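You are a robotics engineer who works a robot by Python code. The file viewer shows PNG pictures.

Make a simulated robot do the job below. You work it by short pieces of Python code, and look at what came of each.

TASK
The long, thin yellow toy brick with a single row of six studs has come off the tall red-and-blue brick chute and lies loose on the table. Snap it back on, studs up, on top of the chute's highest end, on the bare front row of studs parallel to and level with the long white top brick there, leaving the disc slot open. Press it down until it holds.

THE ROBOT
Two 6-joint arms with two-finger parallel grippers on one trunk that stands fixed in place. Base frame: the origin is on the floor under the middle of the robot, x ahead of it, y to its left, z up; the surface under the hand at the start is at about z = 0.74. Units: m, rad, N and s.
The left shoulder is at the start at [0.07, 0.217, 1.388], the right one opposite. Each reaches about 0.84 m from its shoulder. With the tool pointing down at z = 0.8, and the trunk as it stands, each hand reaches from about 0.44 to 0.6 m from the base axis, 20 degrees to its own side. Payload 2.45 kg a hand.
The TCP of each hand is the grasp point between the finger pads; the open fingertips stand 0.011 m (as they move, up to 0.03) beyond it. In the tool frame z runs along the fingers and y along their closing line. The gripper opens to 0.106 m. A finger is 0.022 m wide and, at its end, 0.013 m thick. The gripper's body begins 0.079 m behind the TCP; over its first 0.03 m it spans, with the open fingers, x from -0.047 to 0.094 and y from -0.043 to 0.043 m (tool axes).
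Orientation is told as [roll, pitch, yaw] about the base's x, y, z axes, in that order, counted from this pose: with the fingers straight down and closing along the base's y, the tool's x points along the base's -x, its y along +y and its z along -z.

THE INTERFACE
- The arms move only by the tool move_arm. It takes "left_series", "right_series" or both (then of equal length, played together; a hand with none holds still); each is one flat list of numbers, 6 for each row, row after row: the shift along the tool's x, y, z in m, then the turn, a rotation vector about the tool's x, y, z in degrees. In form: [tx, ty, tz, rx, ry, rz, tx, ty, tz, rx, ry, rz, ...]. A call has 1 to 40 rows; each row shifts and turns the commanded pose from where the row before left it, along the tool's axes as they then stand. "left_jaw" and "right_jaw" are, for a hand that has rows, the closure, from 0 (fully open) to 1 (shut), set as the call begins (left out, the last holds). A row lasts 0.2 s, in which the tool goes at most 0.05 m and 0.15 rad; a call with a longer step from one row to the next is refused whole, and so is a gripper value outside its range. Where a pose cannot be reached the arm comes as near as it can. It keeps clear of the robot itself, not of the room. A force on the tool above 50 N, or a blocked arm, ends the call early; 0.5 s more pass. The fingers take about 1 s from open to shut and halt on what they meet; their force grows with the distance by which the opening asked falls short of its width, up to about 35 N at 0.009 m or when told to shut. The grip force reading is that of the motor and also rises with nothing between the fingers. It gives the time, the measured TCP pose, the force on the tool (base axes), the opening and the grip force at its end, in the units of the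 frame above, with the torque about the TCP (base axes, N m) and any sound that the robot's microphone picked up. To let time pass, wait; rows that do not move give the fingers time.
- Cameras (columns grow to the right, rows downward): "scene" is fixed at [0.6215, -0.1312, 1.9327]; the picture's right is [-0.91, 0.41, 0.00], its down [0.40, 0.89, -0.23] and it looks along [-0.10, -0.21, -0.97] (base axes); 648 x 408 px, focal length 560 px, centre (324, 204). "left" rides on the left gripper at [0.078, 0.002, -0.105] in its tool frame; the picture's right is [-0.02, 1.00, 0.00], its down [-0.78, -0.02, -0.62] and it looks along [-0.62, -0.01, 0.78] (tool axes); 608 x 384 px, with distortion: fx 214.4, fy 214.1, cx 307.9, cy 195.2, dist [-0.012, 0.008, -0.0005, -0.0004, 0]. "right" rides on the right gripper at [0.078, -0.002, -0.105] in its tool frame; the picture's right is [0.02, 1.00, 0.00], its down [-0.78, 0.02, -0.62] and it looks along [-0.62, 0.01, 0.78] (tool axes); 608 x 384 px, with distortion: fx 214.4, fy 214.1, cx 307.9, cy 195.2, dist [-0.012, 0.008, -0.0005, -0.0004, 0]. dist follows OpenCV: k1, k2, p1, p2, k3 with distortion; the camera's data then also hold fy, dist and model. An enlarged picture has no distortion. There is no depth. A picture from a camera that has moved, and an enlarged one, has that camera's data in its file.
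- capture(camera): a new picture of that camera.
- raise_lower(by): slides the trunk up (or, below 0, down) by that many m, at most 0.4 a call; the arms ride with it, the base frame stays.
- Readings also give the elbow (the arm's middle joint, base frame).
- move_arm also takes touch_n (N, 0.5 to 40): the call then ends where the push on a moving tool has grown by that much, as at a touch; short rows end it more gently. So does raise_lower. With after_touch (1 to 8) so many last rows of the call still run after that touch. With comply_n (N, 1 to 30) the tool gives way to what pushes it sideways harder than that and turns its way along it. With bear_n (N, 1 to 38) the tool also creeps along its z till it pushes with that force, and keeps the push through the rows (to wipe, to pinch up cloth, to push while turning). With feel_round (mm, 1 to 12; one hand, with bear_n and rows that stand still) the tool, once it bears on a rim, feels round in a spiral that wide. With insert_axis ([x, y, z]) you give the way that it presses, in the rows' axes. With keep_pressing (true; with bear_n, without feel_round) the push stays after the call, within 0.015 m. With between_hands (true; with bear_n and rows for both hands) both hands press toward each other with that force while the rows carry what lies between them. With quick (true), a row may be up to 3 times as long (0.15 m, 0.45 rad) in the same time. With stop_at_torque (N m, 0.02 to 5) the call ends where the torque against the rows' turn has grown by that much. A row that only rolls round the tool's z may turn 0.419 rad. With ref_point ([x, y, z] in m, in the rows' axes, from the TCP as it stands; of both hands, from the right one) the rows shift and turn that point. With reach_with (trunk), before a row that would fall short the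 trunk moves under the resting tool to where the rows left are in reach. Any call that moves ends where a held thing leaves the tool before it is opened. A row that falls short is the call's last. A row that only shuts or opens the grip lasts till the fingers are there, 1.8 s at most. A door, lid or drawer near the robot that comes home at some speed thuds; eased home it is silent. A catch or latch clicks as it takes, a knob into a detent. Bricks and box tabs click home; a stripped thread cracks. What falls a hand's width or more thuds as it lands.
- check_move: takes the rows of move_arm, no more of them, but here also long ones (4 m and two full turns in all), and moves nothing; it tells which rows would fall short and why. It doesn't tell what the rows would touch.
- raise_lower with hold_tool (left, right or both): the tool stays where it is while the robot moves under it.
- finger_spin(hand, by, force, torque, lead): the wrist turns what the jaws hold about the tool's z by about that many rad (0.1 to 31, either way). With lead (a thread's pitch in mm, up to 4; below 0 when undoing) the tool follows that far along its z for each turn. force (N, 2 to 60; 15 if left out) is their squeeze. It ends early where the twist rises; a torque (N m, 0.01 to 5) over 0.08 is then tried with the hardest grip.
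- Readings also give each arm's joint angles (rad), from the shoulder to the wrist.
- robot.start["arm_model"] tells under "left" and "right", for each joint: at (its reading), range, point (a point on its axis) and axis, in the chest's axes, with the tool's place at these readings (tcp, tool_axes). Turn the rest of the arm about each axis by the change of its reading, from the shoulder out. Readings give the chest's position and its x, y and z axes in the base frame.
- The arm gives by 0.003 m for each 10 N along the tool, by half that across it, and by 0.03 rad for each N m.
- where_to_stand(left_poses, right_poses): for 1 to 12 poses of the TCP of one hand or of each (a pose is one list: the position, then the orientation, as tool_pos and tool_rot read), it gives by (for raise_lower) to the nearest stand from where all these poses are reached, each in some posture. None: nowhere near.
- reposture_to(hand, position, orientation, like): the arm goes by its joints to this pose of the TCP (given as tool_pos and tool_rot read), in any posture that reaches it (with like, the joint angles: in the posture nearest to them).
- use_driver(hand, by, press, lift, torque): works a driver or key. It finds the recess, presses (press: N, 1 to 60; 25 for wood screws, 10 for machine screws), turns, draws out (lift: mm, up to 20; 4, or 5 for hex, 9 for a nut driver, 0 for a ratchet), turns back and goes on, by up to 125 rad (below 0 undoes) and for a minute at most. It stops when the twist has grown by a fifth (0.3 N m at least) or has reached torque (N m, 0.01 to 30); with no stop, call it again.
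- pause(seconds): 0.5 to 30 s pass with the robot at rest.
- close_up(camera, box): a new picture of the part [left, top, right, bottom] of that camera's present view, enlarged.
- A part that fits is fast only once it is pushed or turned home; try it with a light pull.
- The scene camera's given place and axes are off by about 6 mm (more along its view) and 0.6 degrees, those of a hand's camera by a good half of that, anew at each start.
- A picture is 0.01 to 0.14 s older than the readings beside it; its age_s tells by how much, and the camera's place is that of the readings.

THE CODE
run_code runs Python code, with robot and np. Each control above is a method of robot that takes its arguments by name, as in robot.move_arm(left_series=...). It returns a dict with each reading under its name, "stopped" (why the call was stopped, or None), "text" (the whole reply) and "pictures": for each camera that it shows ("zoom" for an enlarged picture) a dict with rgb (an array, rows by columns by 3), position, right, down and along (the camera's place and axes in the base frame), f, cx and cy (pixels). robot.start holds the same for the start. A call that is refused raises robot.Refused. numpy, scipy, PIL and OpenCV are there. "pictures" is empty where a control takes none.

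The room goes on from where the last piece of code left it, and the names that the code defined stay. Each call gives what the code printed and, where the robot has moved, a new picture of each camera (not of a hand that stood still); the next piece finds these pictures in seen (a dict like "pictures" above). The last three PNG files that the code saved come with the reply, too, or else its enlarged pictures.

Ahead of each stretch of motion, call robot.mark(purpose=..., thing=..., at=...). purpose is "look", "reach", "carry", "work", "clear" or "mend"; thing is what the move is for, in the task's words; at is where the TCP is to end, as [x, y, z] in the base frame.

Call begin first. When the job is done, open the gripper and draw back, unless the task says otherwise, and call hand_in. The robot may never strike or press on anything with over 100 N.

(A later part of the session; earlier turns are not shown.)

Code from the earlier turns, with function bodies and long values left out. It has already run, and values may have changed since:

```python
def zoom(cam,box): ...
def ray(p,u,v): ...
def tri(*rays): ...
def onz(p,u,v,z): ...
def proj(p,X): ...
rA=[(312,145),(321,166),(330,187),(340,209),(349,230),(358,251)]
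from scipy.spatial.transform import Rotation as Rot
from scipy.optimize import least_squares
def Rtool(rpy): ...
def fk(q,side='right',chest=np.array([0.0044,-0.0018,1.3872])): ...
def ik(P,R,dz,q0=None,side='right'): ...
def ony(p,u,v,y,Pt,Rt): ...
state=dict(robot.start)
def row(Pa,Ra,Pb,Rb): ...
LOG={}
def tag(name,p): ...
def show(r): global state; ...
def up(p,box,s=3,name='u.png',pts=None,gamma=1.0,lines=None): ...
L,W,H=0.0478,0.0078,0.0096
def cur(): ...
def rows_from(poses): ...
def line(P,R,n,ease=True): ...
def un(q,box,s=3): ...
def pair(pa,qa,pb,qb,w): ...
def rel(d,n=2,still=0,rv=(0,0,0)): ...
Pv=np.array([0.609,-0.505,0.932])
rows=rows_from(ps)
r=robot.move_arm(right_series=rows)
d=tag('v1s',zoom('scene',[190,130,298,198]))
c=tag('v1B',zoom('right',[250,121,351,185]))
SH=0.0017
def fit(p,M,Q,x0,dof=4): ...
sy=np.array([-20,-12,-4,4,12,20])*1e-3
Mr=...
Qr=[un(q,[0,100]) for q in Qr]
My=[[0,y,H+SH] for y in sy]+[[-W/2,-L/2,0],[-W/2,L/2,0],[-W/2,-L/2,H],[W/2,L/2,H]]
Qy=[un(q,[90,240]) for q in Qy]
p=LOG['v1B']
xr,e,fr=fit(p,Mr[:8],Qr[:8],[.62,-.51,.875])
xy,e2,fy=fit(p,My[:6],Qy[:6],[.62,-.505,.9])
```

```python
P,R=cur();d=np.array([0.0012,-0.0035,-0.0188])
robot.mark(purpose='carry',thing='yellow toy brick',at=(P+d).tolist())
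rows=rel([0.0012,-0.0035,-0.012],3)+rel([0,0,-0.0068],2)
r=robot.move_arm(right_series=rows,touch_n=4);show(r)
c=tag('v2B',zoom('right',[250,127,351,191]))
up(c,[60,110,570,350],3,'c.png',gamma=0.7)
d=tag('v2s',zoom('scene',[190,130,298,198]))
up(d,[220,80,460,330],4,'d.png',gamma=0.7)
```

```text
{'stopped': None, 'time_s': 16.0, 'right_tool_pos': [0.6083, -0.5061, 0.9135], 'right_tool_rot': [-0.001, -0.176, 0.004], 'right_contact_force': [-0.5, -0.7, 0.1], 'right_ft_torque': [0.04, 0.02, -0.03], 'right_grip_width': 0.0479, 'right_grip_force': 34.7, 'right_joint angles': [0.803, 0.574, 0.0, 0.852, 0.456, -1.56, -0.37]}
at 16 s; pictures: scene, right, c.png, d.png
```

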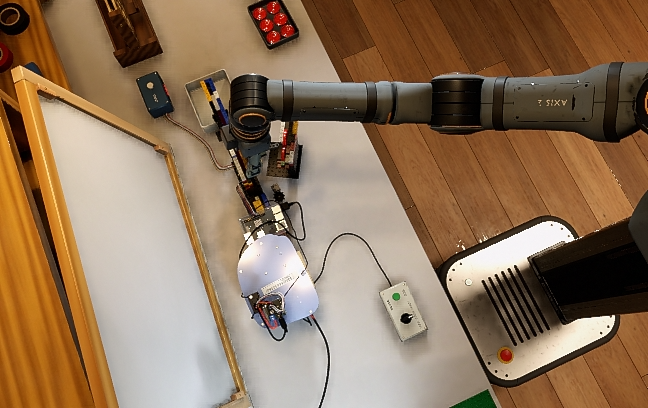

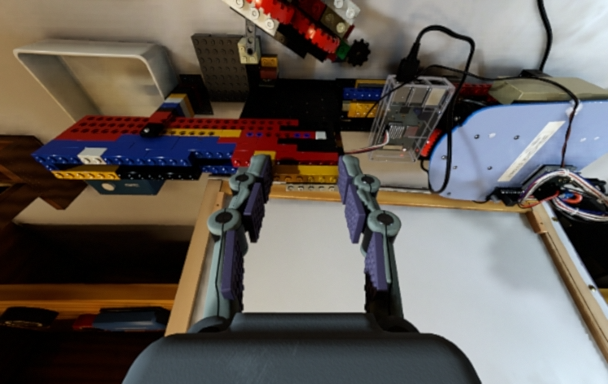

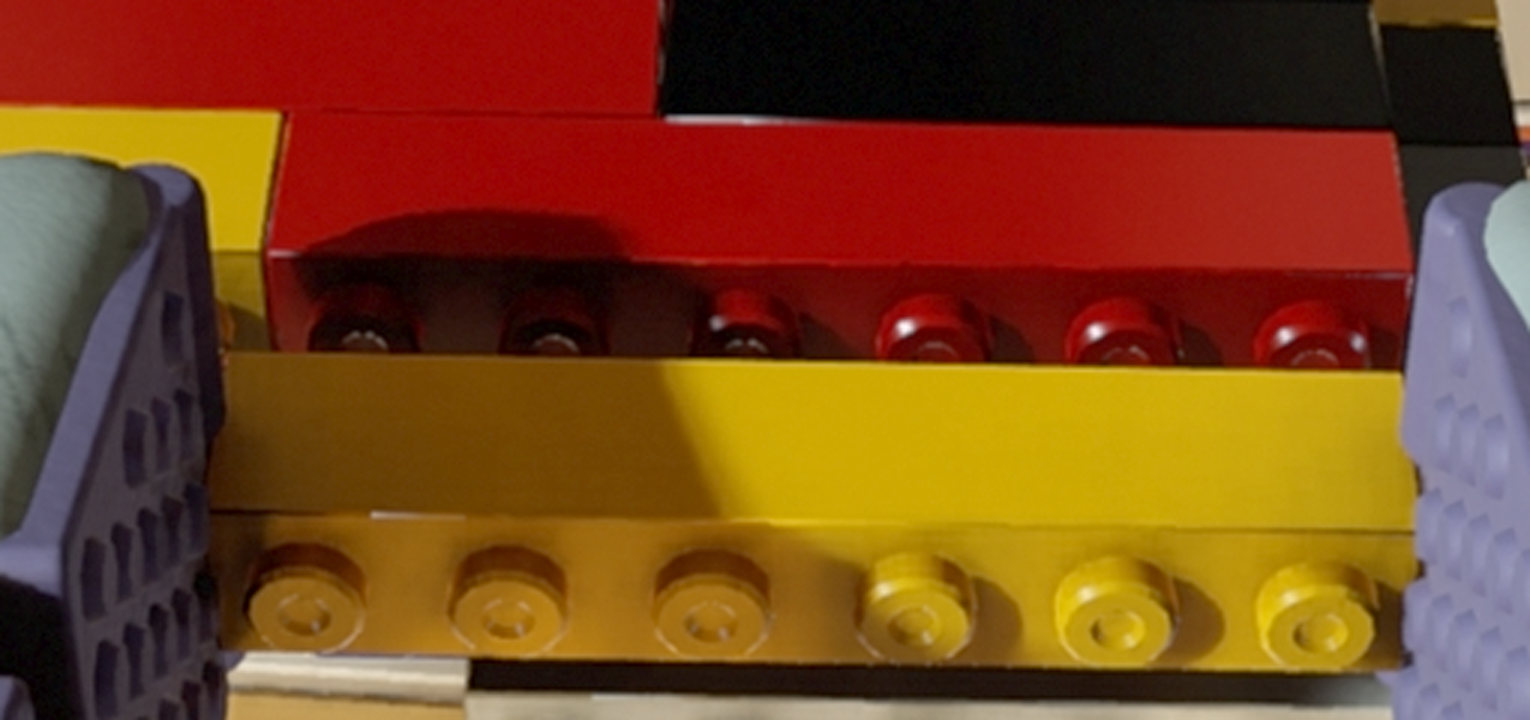

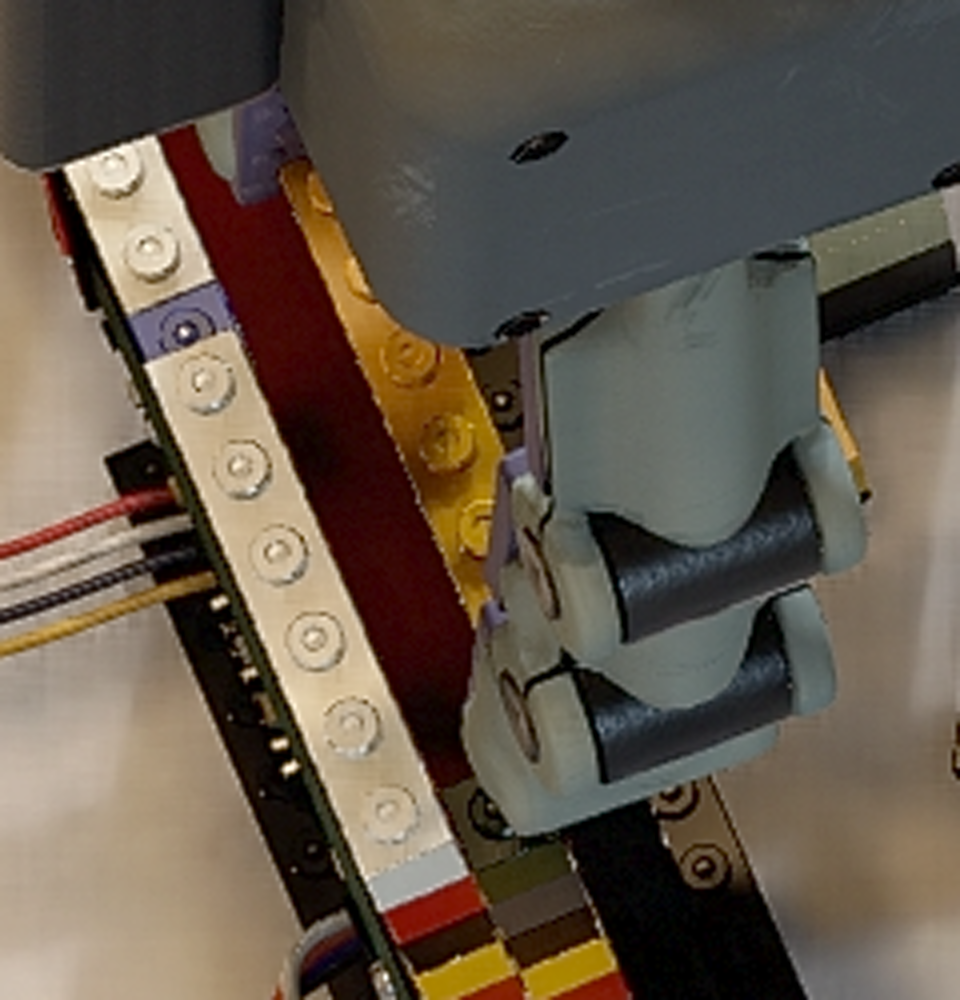

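```python
p=LOG['v2B']
Mr2=[[-W/2,-.024,-H],[-W/2,L/2,-H],[-W/2,-.024,0],[-W/2,L/2,0],[-W/2,-.008,-H]]
Qr2=[un(q,[60,110]) for q in [(286,112),(1393,131),(265,252),(1411,274),(660,118)]]
Qy2=[un(q,[60,110]) for q in [(303,613),(508,617),(712,620),(915,624),(1118,628),(1321,631),(228,351),(1404,373),(203,509),(1400,670)]]
xr,e,fr=fit(p,Mr2,Qr2,[.62,-.51,.875]);xy,e2,fy=fit(p,My,Qy2,[.62,-.505,.9])
print(xr,e,xy,e2,'diff',(xr-xy)*1000)
print('red studs u',[round((proj(p,xr[:3]+[0,y,SH])[0]-60+.5)*3-.5) for y in sy])
s=LOG['v2s']
ws=[(206,382),(242,467),(278,553),(315,639),(351,725),(388,811)];ys_=[(410,353),(447,440),(484,526)]
Ws=np.array([onz(s,*un(q,[220,80],4),0.8891) for q in ws]);Ys=np.array([onz(s,*un(q,[220,80],4),0.8891+xy[2]-xr[2]) for q in ys_])
print(Ws,Ys,(Ys-Ws[1:4])*1000)
Rs=np.array([onz(LOG['zA'],*q,0.8795) for q in rA]);print(Rs,(Rs[2:5]-Ys)*1000)
up(LOG['zA'],[220,80,460,330],4,'d.png',gamma=0.7,pts=[proj(s,[X[0],X[1],0.8795]) for X in Ys]+[proj(s,X) for X in Ws])
```

```text
[ 0.6215 -0.5095  0.8762  0.0049] 0.39133040382027245 [ 0.6215 -0.5104  0.8824  0.0044] 0.5223509072890853 diff [-0.0089  0.8578 -6.1113  0.5378]
red studs u [364, 554, 744, 933, 1123, 1312]
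[[ 0.64   -0.5138  0.8891]
 [ 0.64   -0.5059  0.8891]
 [ 0.6401 -0.4979  0.8891]
 [ 0.6401 -0.4899  0.8891]
 [ 0.6402 -0.482   0.8891]
 [ 0.6402 -0.4741  0.8891]] [[ 0.6239 -0.5071  0.8952]
 [ 0.6239 -0.499   0.8952]
 [ 0.624  -0.4911  0.8952]] [[-16.1478  -1.2024   6.1113]
 [-16.1646  -1.1158   6.1113]
 [-16.1395  -1.141    6.1113]]
[[ 0.624  -0.5215  0.8795]
 [ 0.624  -0.5135  0.8795]
 [ 0.6241 -0.5056  0.8795]
 [ 0.6239 -0.4973  0.8795]
 [ 0.624  -0.4894  0.8795]
 [ 0.624  -0.4816  0.8795]] [[  0.1712   1.4655 -15.7113]
 [ -0.0198   1.7446 -15.7113]
 [ -0.0096   1.6506 -15.7113]]
at 16 s; pictures: d.png
```

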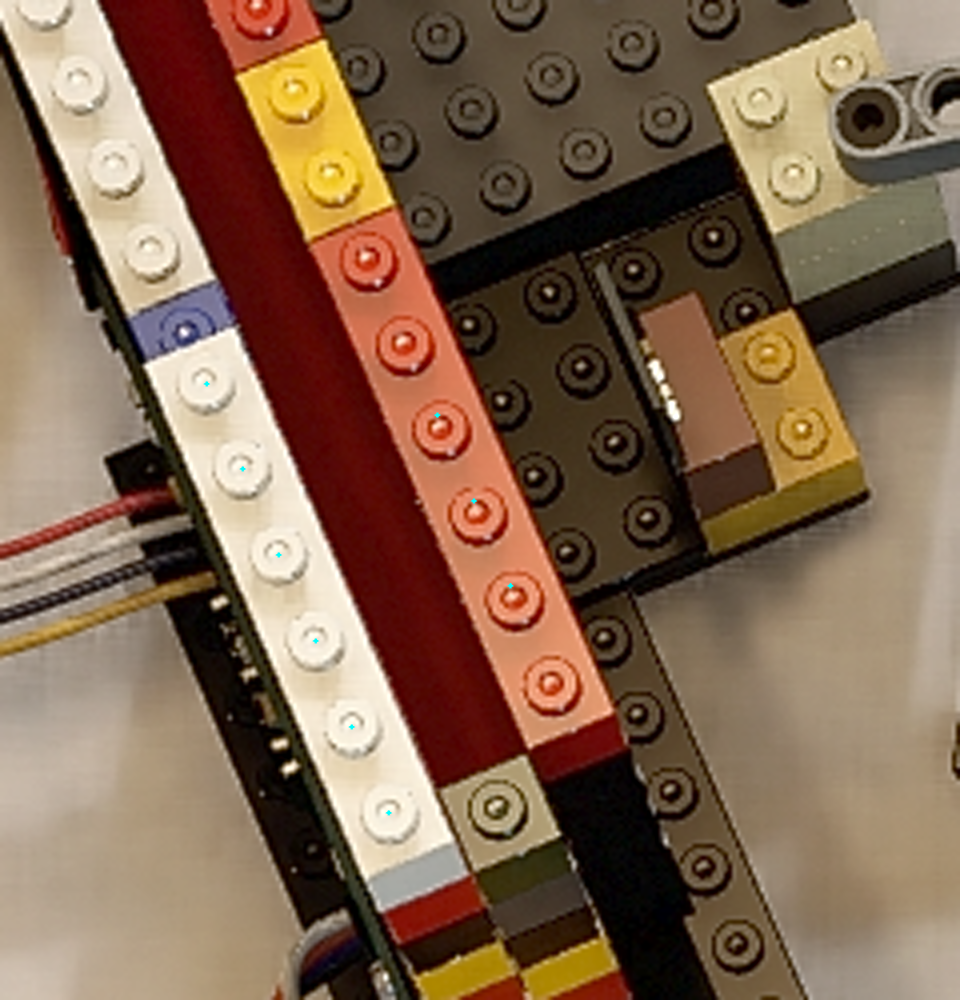

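```python
P,R=cur();d=np.array([0.0001,0.0009,-0.0037])
robot.mark(purpose='carry',thing='yellow toy brick',at=(P+d).tolist())
r=robot.move_arm(right_series=rel(d,3),touch_n=3);show(r)
c=tag('v3B',zoom('right',[250,127,351,191]))
up(c,[60,110,570,350],3,'c.png',gamma=0.7)
d=tag('v3s',zoom('scene',[190,130,298,198]))
up(d,[220,80,460,330],4,'d.png',gamma=0.7)
```

```text
{'stopped': None, 'time_s': 17.1, 'right_tool_pos': [0.6097, -0.5062, 0.9104], 'right_tool_rot': [-0.001, -0.176, 0.004], 'right_contact_force': [0.0, 0.1, 0.3], 'right_ft_torque': [0.0, 0.01, 0.03], 'right_grip_width': 0.0479, 'right_grip_force': 34.7, 'right_joint angles': [0.805, 0.569, 0.0, 0.841, 0.45, -1.55, -0.372]}
at 17 s; pictures: scene, right, c.png, d.png
```

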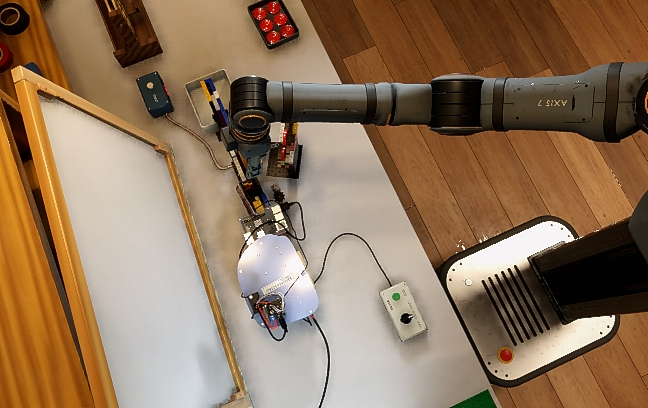

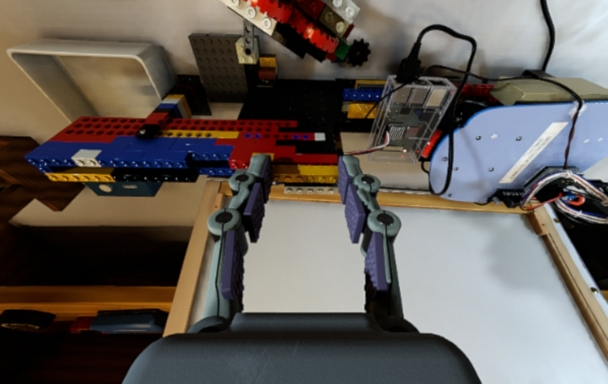

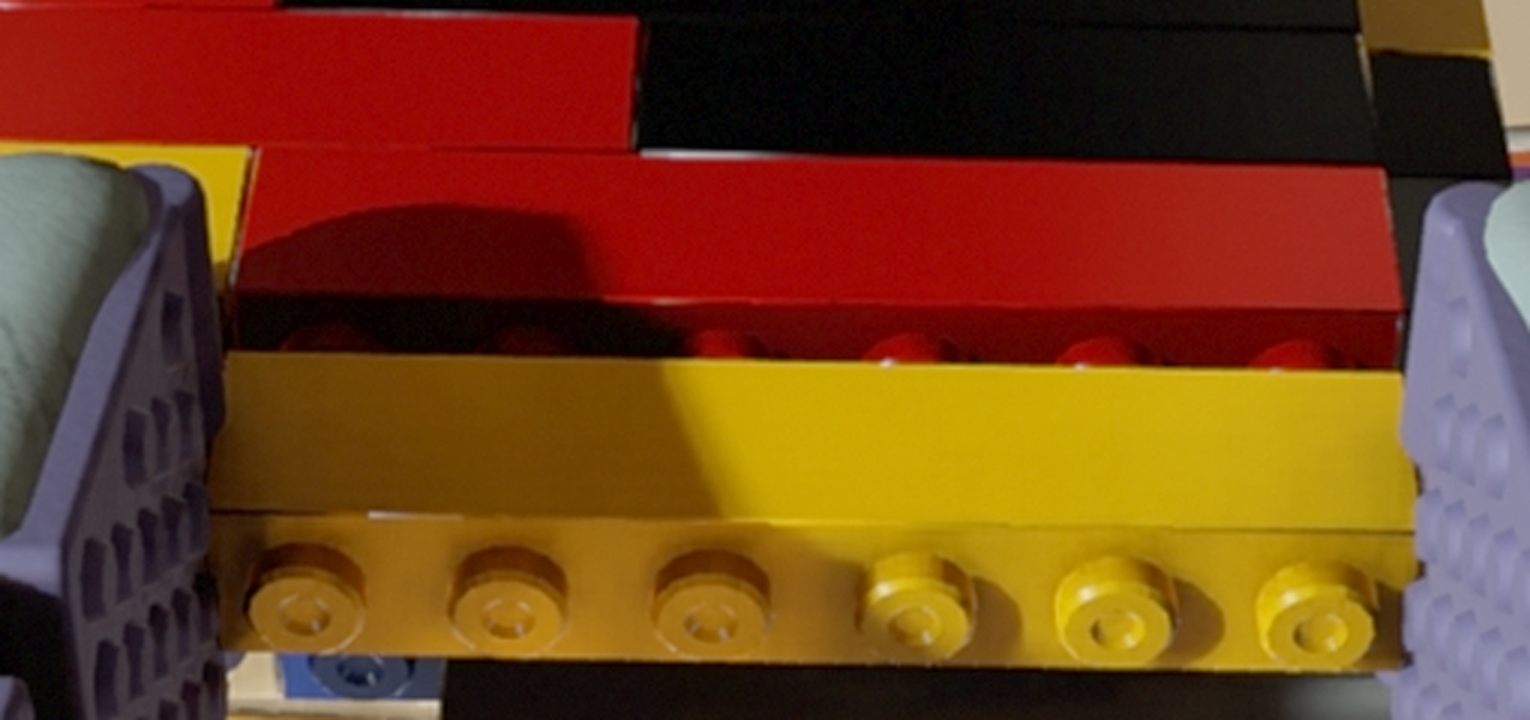

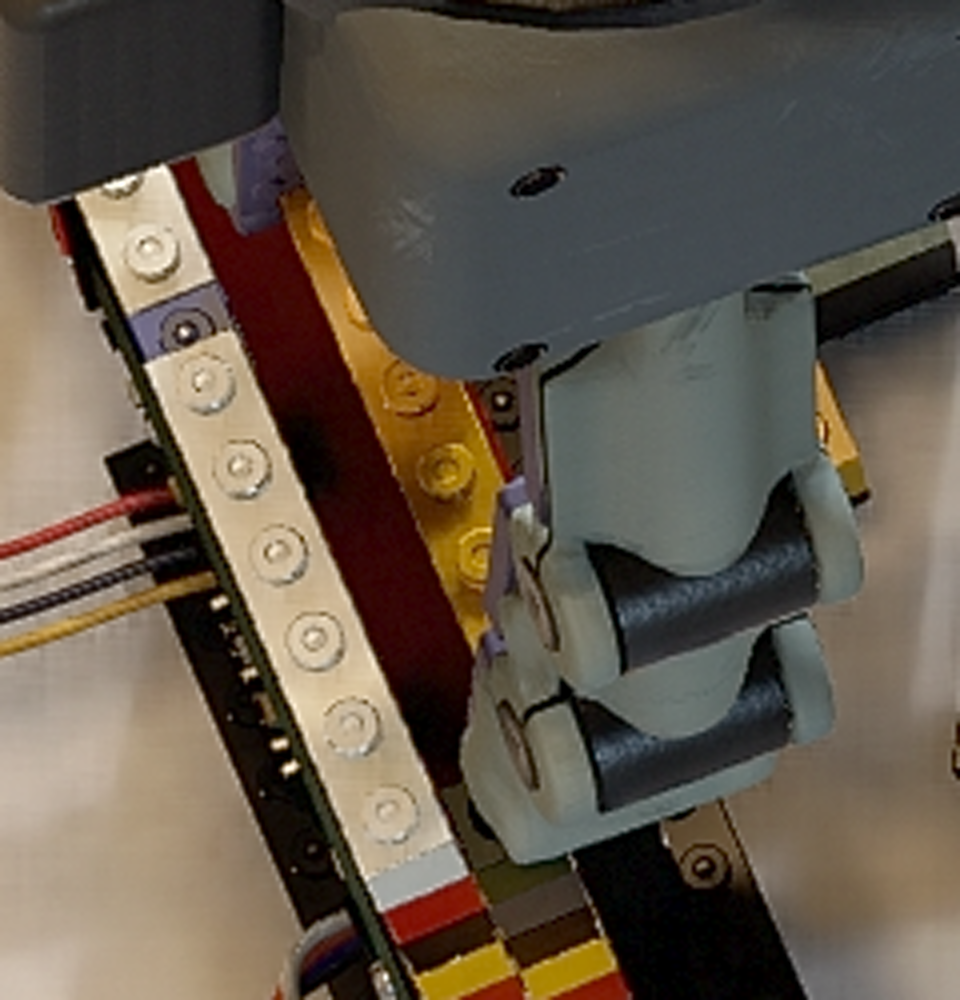

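```python
def meas(n,red,ys_):
    p=LOG[n+'B'];s=LOG[n+'s']
    xr,e,fr=fit(p,Mr2,[un(q,[60,110]) for q in red],[.62,-.51,.875]);xy,e2,fy=fit(p,My,Qy2,[.62,-.505,.9])
    print('hand: need',(xr-xy)*1000,e)
    Ys=np.array([onz(s,*un(q,[220,80],4),0.8891+xy[2]-xr[2]) for q in ys_])
    print('scene: need',((Ws[1:4]-Ys).mean(0)-[0.016,0,0])*1000)
meas('v3',[(254,148),(1384,168),(230,291),(1402,311),(637,153)],[(410,386),(446,472),(483,558)])
```

```text
hand: need [-1.1049  0.0127 -2.2346  1.3672] 0.5593117944765404
scene: need [-0.949   0.007  -2.2346]
at 17 s; pictures: none, as the robot has not moved
```

```python
P,R=cur();d=np.array([-0.0009,0,0])
robot.mark(purpose='carry',thing='yellow toy brick',at=(P+d).tolist())
r=robot.move_arm(right_series=rel(d,1));show(r)
def look(n):
    c=tag(n+'B',zoom('right',[250,127,351,191]))
    up(c,[60,110,570,350],3,'c.png',gamma=0.7)
    d=tag(n+'s',zoom('scene',[190,130,298,198]))
    up(d,[220,80,460,330],4,'d.png',gamma=0.7)
look('v4')
```

```text
{'stopped': None, 'time_s': 17.8, 'right_tool_pos': [0.6088, -0.5056, 0.9101], 'right_tool_rot': [-0.001, -0.176, 0.004], 'right_contact_force': [0.0, -0.8, -0.4], 'right_ft_torque': [0.02, -0.01, 0.0], 'right_grip_width': 0.0479, 'right_grip_force': 34.6, 'right_joint angles': [0.796, 0.571, 0.0, 0.852, 0.454, -1.552, -0.367]}
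at 18 s; pictures: scene, c.png, d.png
```

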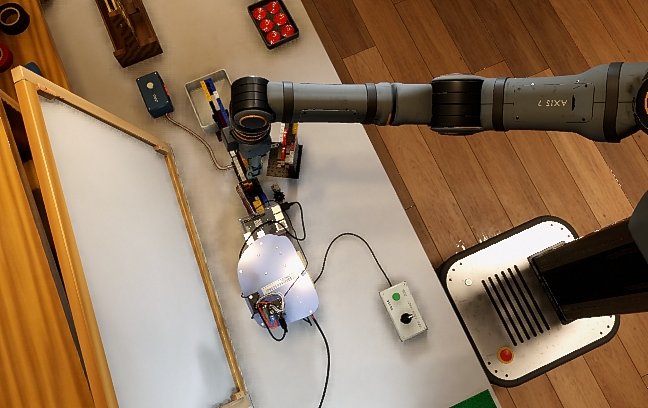

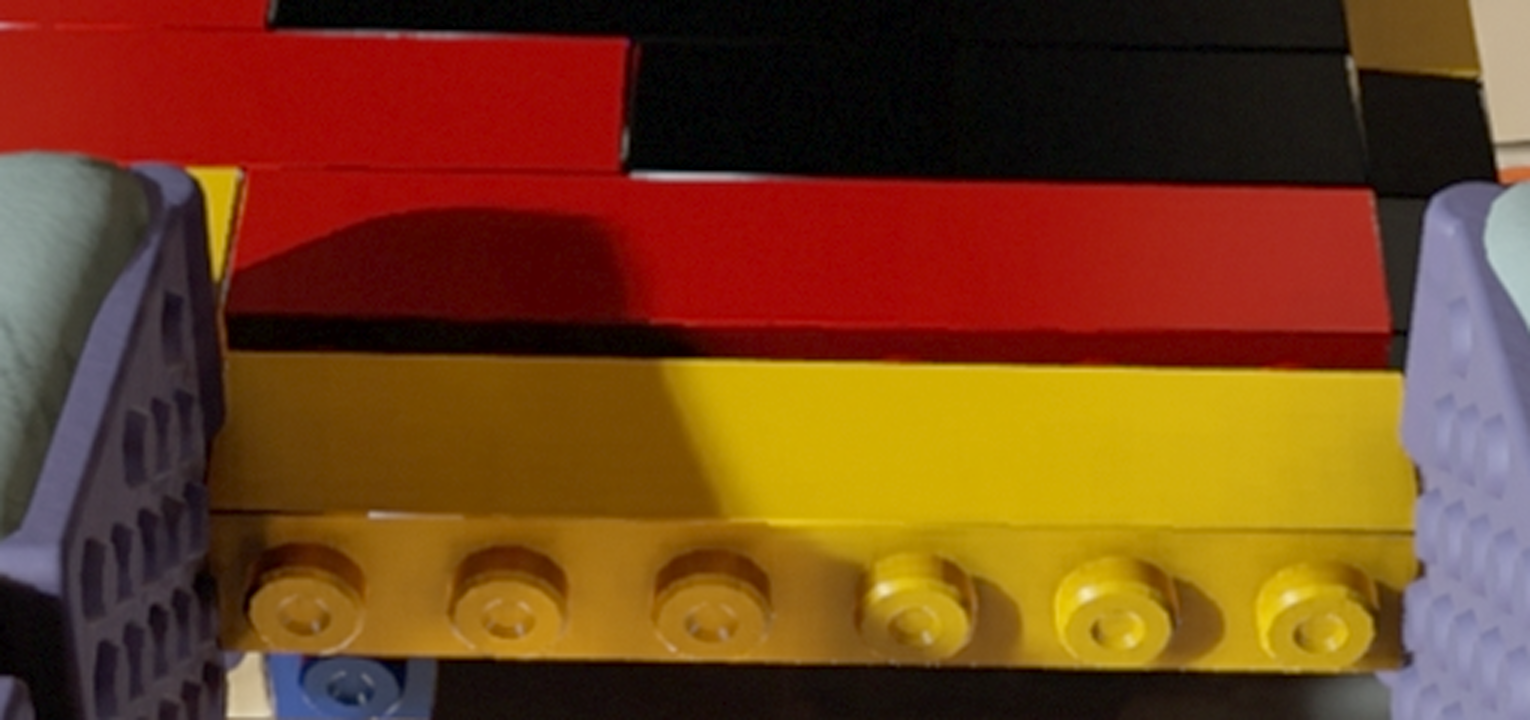

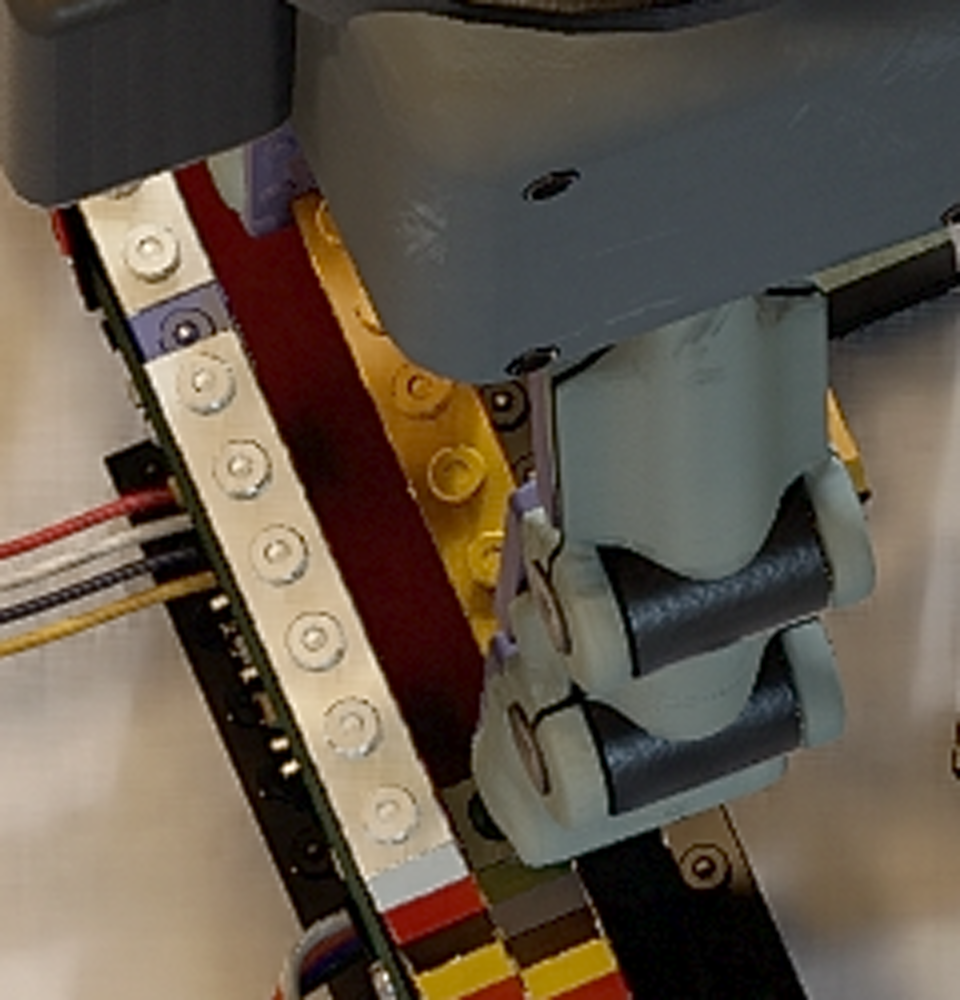

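```python
meas('v4',[(243,169),(1372,189),(219,312),(1391,332),(626,174)],[(420,390),(456,476),(493,562)])
P,R=cur()
robot.mark(purpose='work',thing='yellow toy brick',at=(P+[0,-0.0003,-0.002]).tolist())
rows=rel([0,-0.0003,-0.0003],1)+rel([0,0,-0.003],6)
r=robot.move_arm(right_series=rows,touch_n=7);show(r);print(r['text'])
look('v5')
```

```text
hand: need [-0.4416 -0.4571 -1.6384  1.2847] 0.6194292888021687
scene: need [-0.3397 -0.4294 -1.6384]
{'stopped': None, 'time_s': 19.7, 'right_tool_pos': [0.6085, -0.5067, 0.9073], 'right_tool_rot': [-0.001, -0.176, 0.004], 'right_contact_force': [0.0, 0.3, 3.2], 'right_ft_torque': [-0.04, 0.0, 0.01], 'right_grip_width': 0.0479, 'right_grip_force': 35.0, 'right_joint angles': [0.798, 0.571, 0.0, 0.841, 0.454, -1.545, -0.372]}
time_s: 19.7
left_tool_pos: [0.5313, 0.2166, 0.886]
left_tool_rot: [0.002, 0.002, -0.001]
left_contact_force: [-0.1, -1.0, -0.1]
left_ft_torque: [0.03, 0.0, 0.01]
left_grip_width: 0.1057
left_grip_force: 0.1
left_joint angles: [0.436, 0.0, 0.0, 1.555, -0.002, -1.99, 0.0]
left_elbow: [0.2232, 0.2166, 1.0027]
right_tool_pos: [0.6085, -0.5067, 0.9073]
right_tool_rot: [-0.001, -0.176, 0.004]
right_contact_force: [0.0, 0.3, 3.2]
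right_ft_torque: [-0.04, 0.0, 0.01]
right_grip_width: 0.0479
right_grip_force: 35.0
right_joint angles: [0.798, 0.571, 0.0, 0.841, 0.454, -1.545, -0.372]
right_elbow: [0.2672, -0.3786, 1.1034]
right joints allow a turn about the tool's z of: [3.316, -2.618]
trunk travel left (down, up): [-0.731, 0.209]
chest position: [0.004, -0.0008, 1.2598]
chest axes: [[1.0, 0.0, -0.0028], [0.0, 1.0, 0.0007], [0.0028, -0.0007, 1.0]]
at 20 s; pictures: scene, c.png, d.png
```

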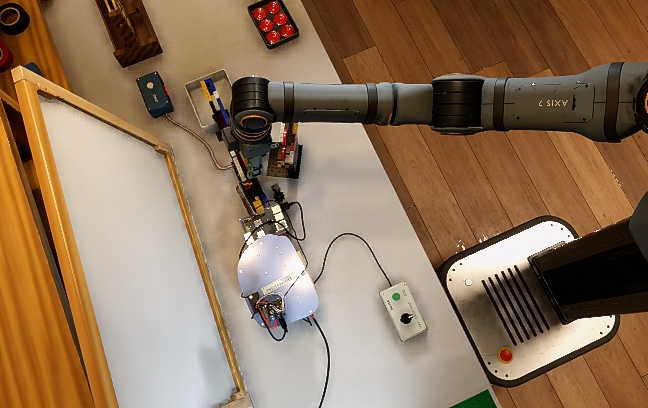

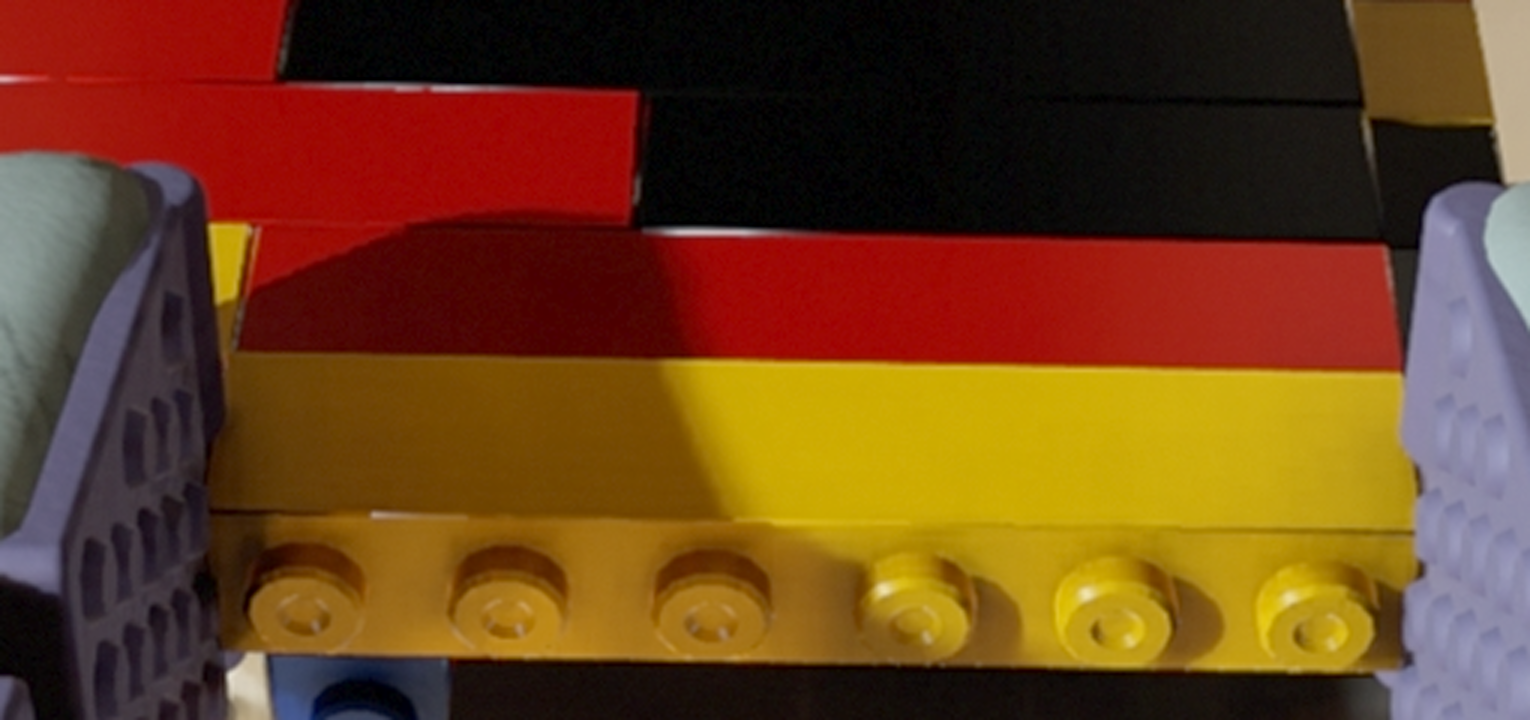

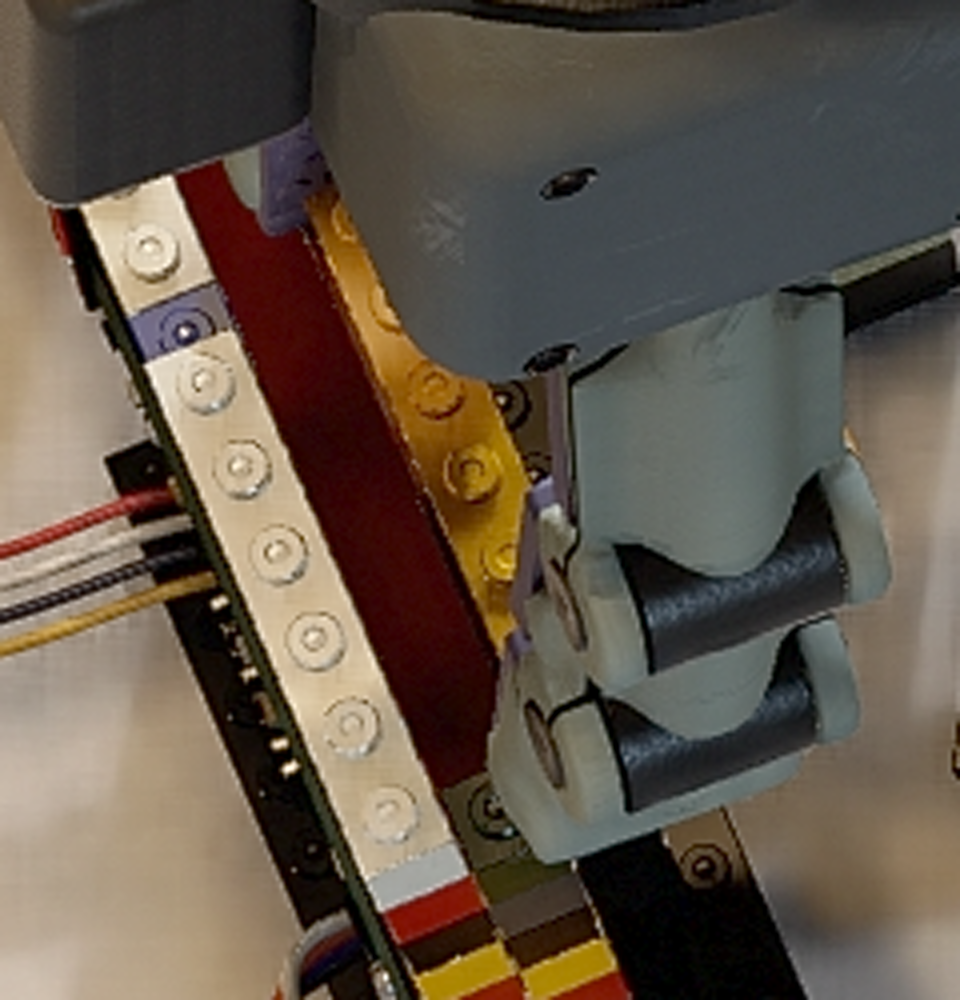

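```python
p=LOG['v5B'];s=LOG['v5s']
M5=[[-W/2,-.024,-H],[-W/2,L/2,-H],[-W/2,-.008,-H],[-W/2,-.008,-2*H]]
xr,e,fr=fit(p,M5,[un(q,[60,110]) for q in [(256,224),(1387,244),(637,229),(643,90)]],[.62,-.51,.875]);xy,e2,fy=fit(p,My,Qy2,[.62,-.505,.9])
print('hand: need',(xr-xy)*1000,e)
Ys=np.array([onz(s,*un(q,[220,80],4),0.8891) for q in [(435,388),(471,473),(508,559)]])
print('scene (if level): need',((Ws[1:4]-Ys).mean(0)-[0.016,0,0])*1000)
```

```text
hand: need [0.7219 0.1253 0.6617 0.3991] 0.4037465771371741
scene (if level): need [ 0.8536 -0.1422  0.    ]
at 20 s; pictures: none, as the robot has not moved
```

```python
P,R=cur()
robot.mark(purpose='work',thing='yellow toy brick',at=(P+[0.0007,0,-0.0005]).tolist())
rows=rel([0.0007,0,0],2)+rel([0.0001,0,-0.0035],5,still=2)
r=robot.move_arm(right_series=rows,touch_n=18);show(r);print([l for l in r['text'].split('\n') if not l.startswith(('left','right_','chest','trunk'))])
look('v6')
```

```text
{'stopped': None, 'time_s': 21.6, 'right_tool_pos': [0.6098, -0.5056, 0.9067], 'right_tool_rot': [-0.005, -0.18, 0.002], 'right_contact_force': [-0.7, -0.9, 5.7], 'right_ft_torque': [-0.01, 0.01, -0.03], 'right_grip_width': 0.0479, 'right_grip_force': 34.9, 'right_joint angles': [0.798, 0.569, 0.0, 0.84, 0.452, -1.538, -0.372]}
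['time_s: 21.6', "right joints allow a turn about the tool's z of: [3.316, -2.618]"]
at 22 s; pictures: scene, c.png, d.png
```

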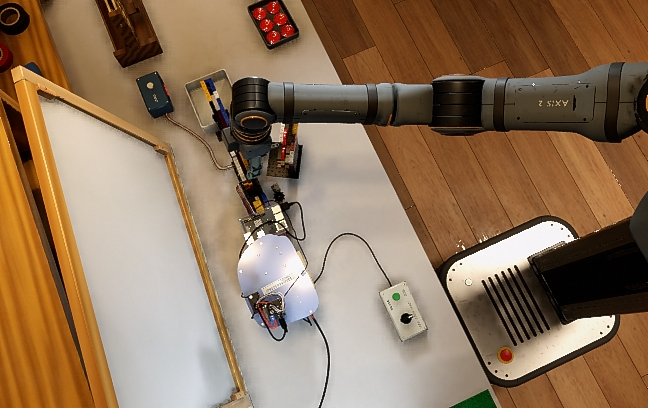

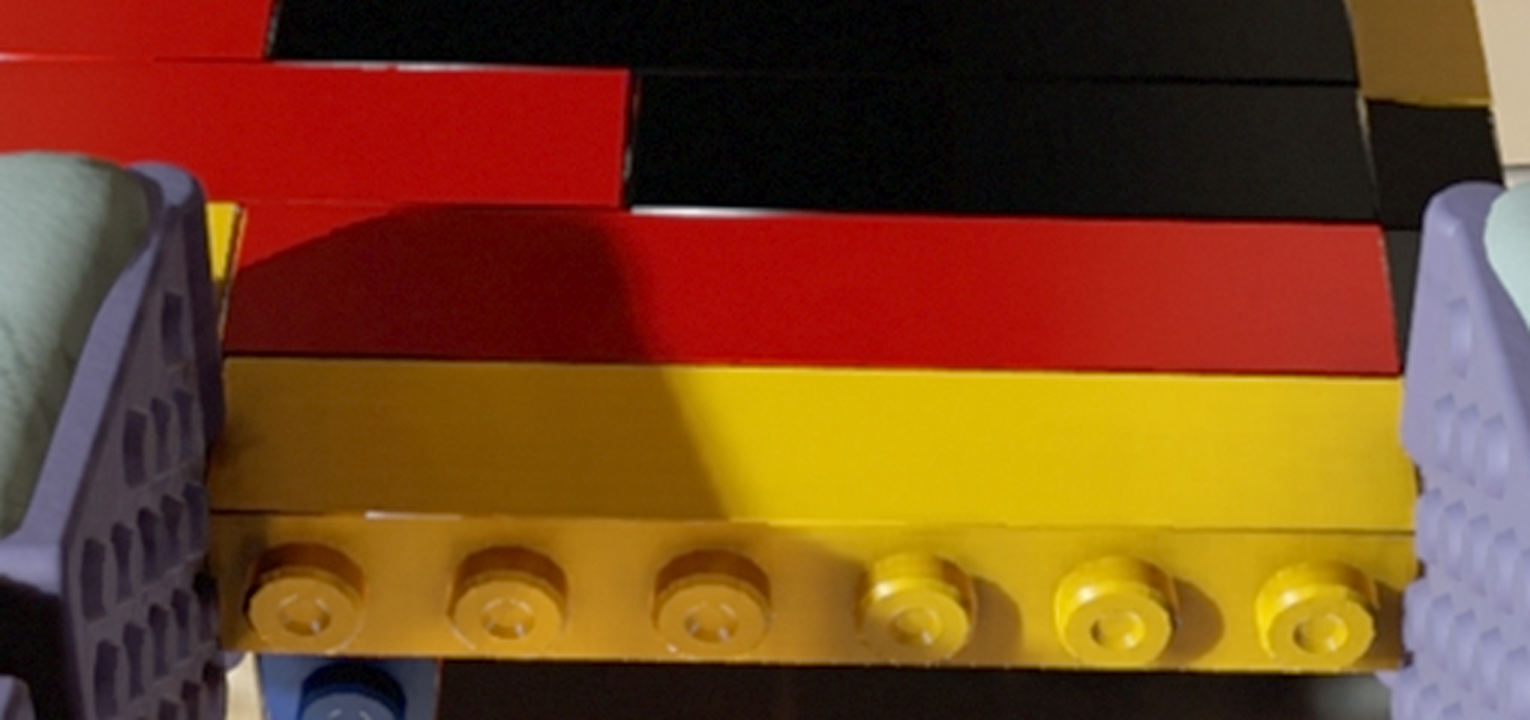

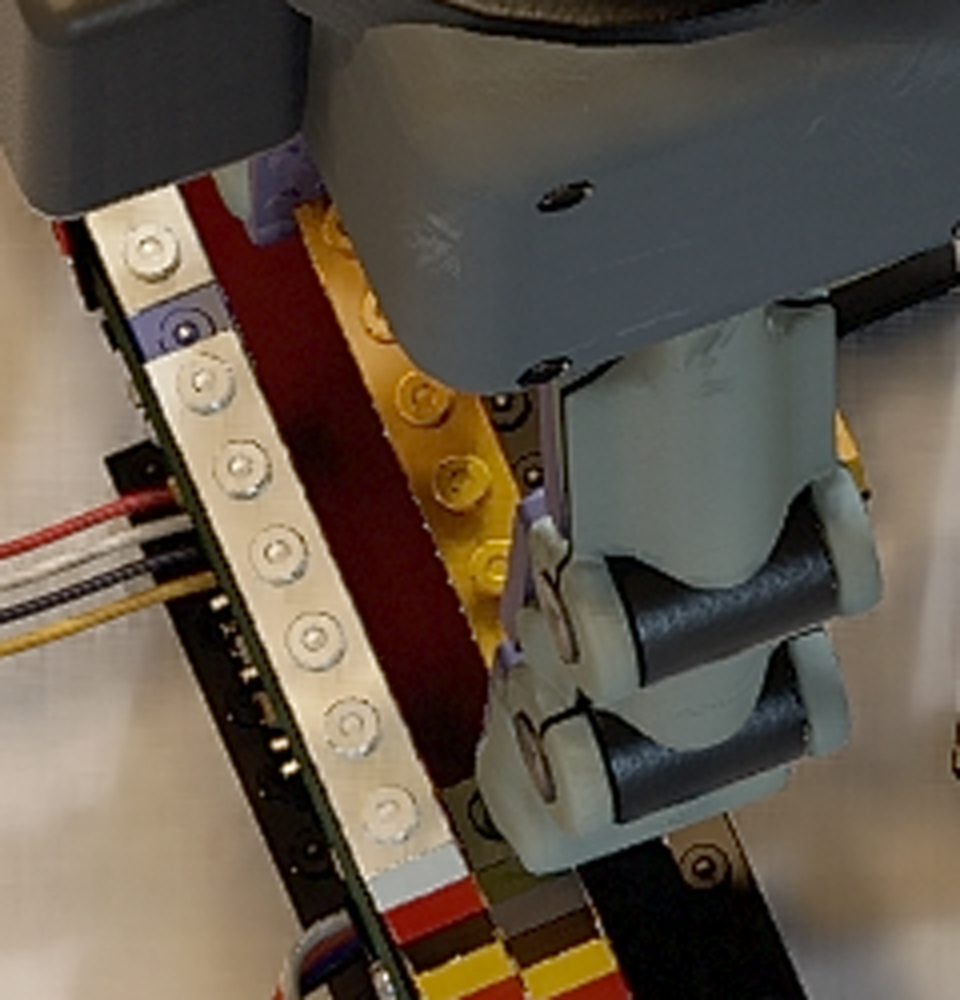

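```python
P,R=cur()
robot.mark(purpose='work',thing='yellow toy brick',at=(P+[0,0,-0.0005]).tolist())
ax=[float(x) for x in R.T@np.array([0,0,-1.])]
def extra(r): print([l for l in r['text'].split('\n') if not l.startswith(('left_','right_','chest','trunk'))])
try:
    r=robot.move_arm(right_series=[0.]*6*8,bear_n=20,insert_axis=ax);show(r);extra(r)
    look('v7')
except robot.Refused as e: print('refused',e)
```

```text
{'stopped': None, 'time_s': 23.4, 'right_tool_pos': [0.61, -0.5056, 0.9064], 'right_tool_rot': [-0.003, -0.191, 0.004], 'right_contact_force': [-1.0, -0.9, 20.0], 'right_ft_torque': [0.05, -0.13, -0.02], 'right_grip_width': 0.0479, 'right_grip_force': 35.3, 'right_joint angles': [0.801, 0.567, 0.0, 0.824, 0.454, -1.522, -0.377]}
['time_s: 23.4', "right joints allow a turn about the tool's z of: [3.316, -2.618]"]
at 23 s; pictures: scene, c.png, d.png
```

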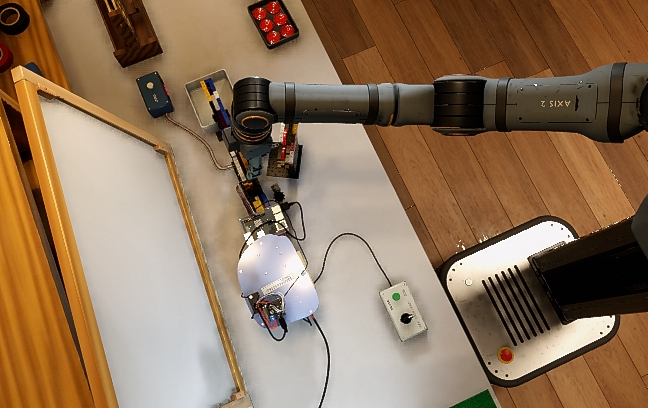

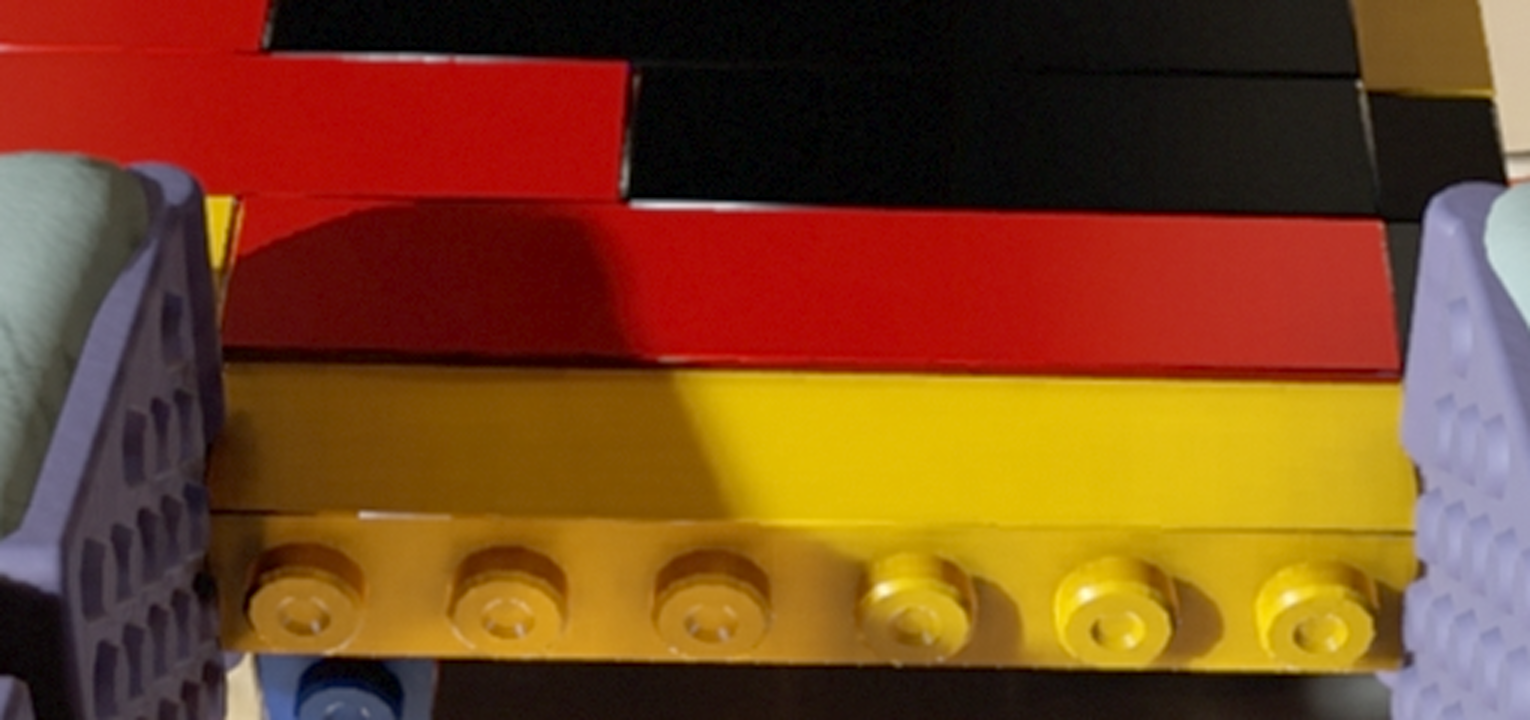

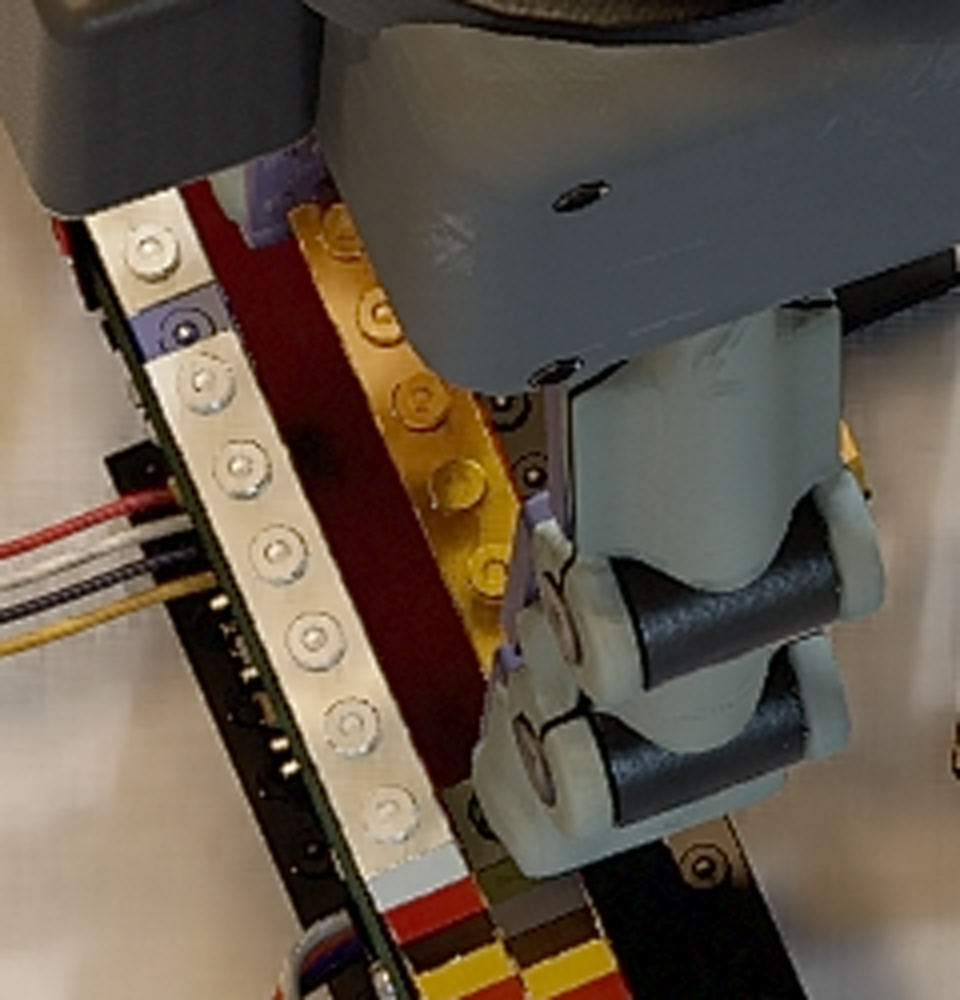

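```python
print(state['text']);print(state.keys())
q=robot.capture(camera='right');print(q['text'])
p=LOG['v7B'];s=LOG['v7s']
xr,e,fr=fit(p,Mr2,[un(q,[60,110]) for q in [(238,197),(1384,222),(217,346),(1401,370),(626,205)]],[.62,-.51,.875]);xy,e2,fy=fit(p,My,Qy2,[.62,-.505,.9])
print('hand: need',(xr-xy)*1000,e)
Ys=np.array([onz(s,*un(q,[220,80],4),0.8891) for q in [(420,401),(456,486),(493,571)]])
print('scene (if level): need',((Ws[1:4]-Ys).mean(0)-[0.016,0,0])*1000)
d=tag('v7W',zoom('right',[215,115,397,230]))
up(d,[0,0,608,384],2,'d.png',gamma=0.6)
```

```text
time_s: 23.4
left_tool_pos: [0.5313, 0.2168, 0.8879]
left_tool_rot: [0.001, 0.0, -0.001]
left_contact_force: [0.0, -0.1, 0.6]
left_mean force: [0.04, 0.08, -0.17]
left_ft_torque: [0.04, 0.03, -0.01]
left_grip_width: 0.1057
left_grip_force: 0.0
left_joint angles: [0.44, 0.0, 0.0, 1.548, 0.0, -1.988, 0.0]
left_elbow: [0.223, 0.2174, 1.0044]
right_tool_pos: [0.61, -0.5056, 0.9064]
right_tool_rot: [-0.003, -0.191, 0.004]
right_contact_force: [-1.0, -0.9, 20.0]
right_mean force: [-0.85, -1.14, 17.02]
right_ft_torque: [0.05, -0.13, -0.02]
right_grip_width: 0.0479
right_grip_force: 35.3
right_joint angles: [0.801, 0.567, 0.0, 0.824, 0.454, -1.522, -0.377]
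right_elbow: [0.2702, -0.3767, 1.1065]
right joints allow a turn about the tool's z of: [3.316, -2.618]
trunk travel left (down, up): [-0.731, 0.209]
chest position: [-0.0, 0.0016, 1.259]
chest axes: [[1.0, 0.0, -0.0005], [0.0, 1.0, -0.0011], [0.0005, 0.0011, 1.0]]
dict_keys(['stopped', 'text', 'time_s', 'left_tool_pos', 'left_tool_rot', 'left_contact_force', 'left_mean force', 'left_ft_torque', 'left_grip_width', 'left_grip_force', 'left_joint angles', 'left_elbow', 'right_tool_pos', 'right_tool_rot', 'right_contact_force', 'right_mean force', 'right_ft_torque', 'right_grip_width', 'right_grip_force', 'right_joint angles', 'right_elbow', "right joints allow a turn about the tool's z of", 'trunk travel left (down, up)', 'chest position', 'chest axes', 'pictures'])
taken
hand: need [-0.6882 -0.3289  0.9828 -2.8818] 0.7525204705876496
scene (if level): need [-0.6669 -0.6409  0.    ]
at 23 s; pictures: d.png
```

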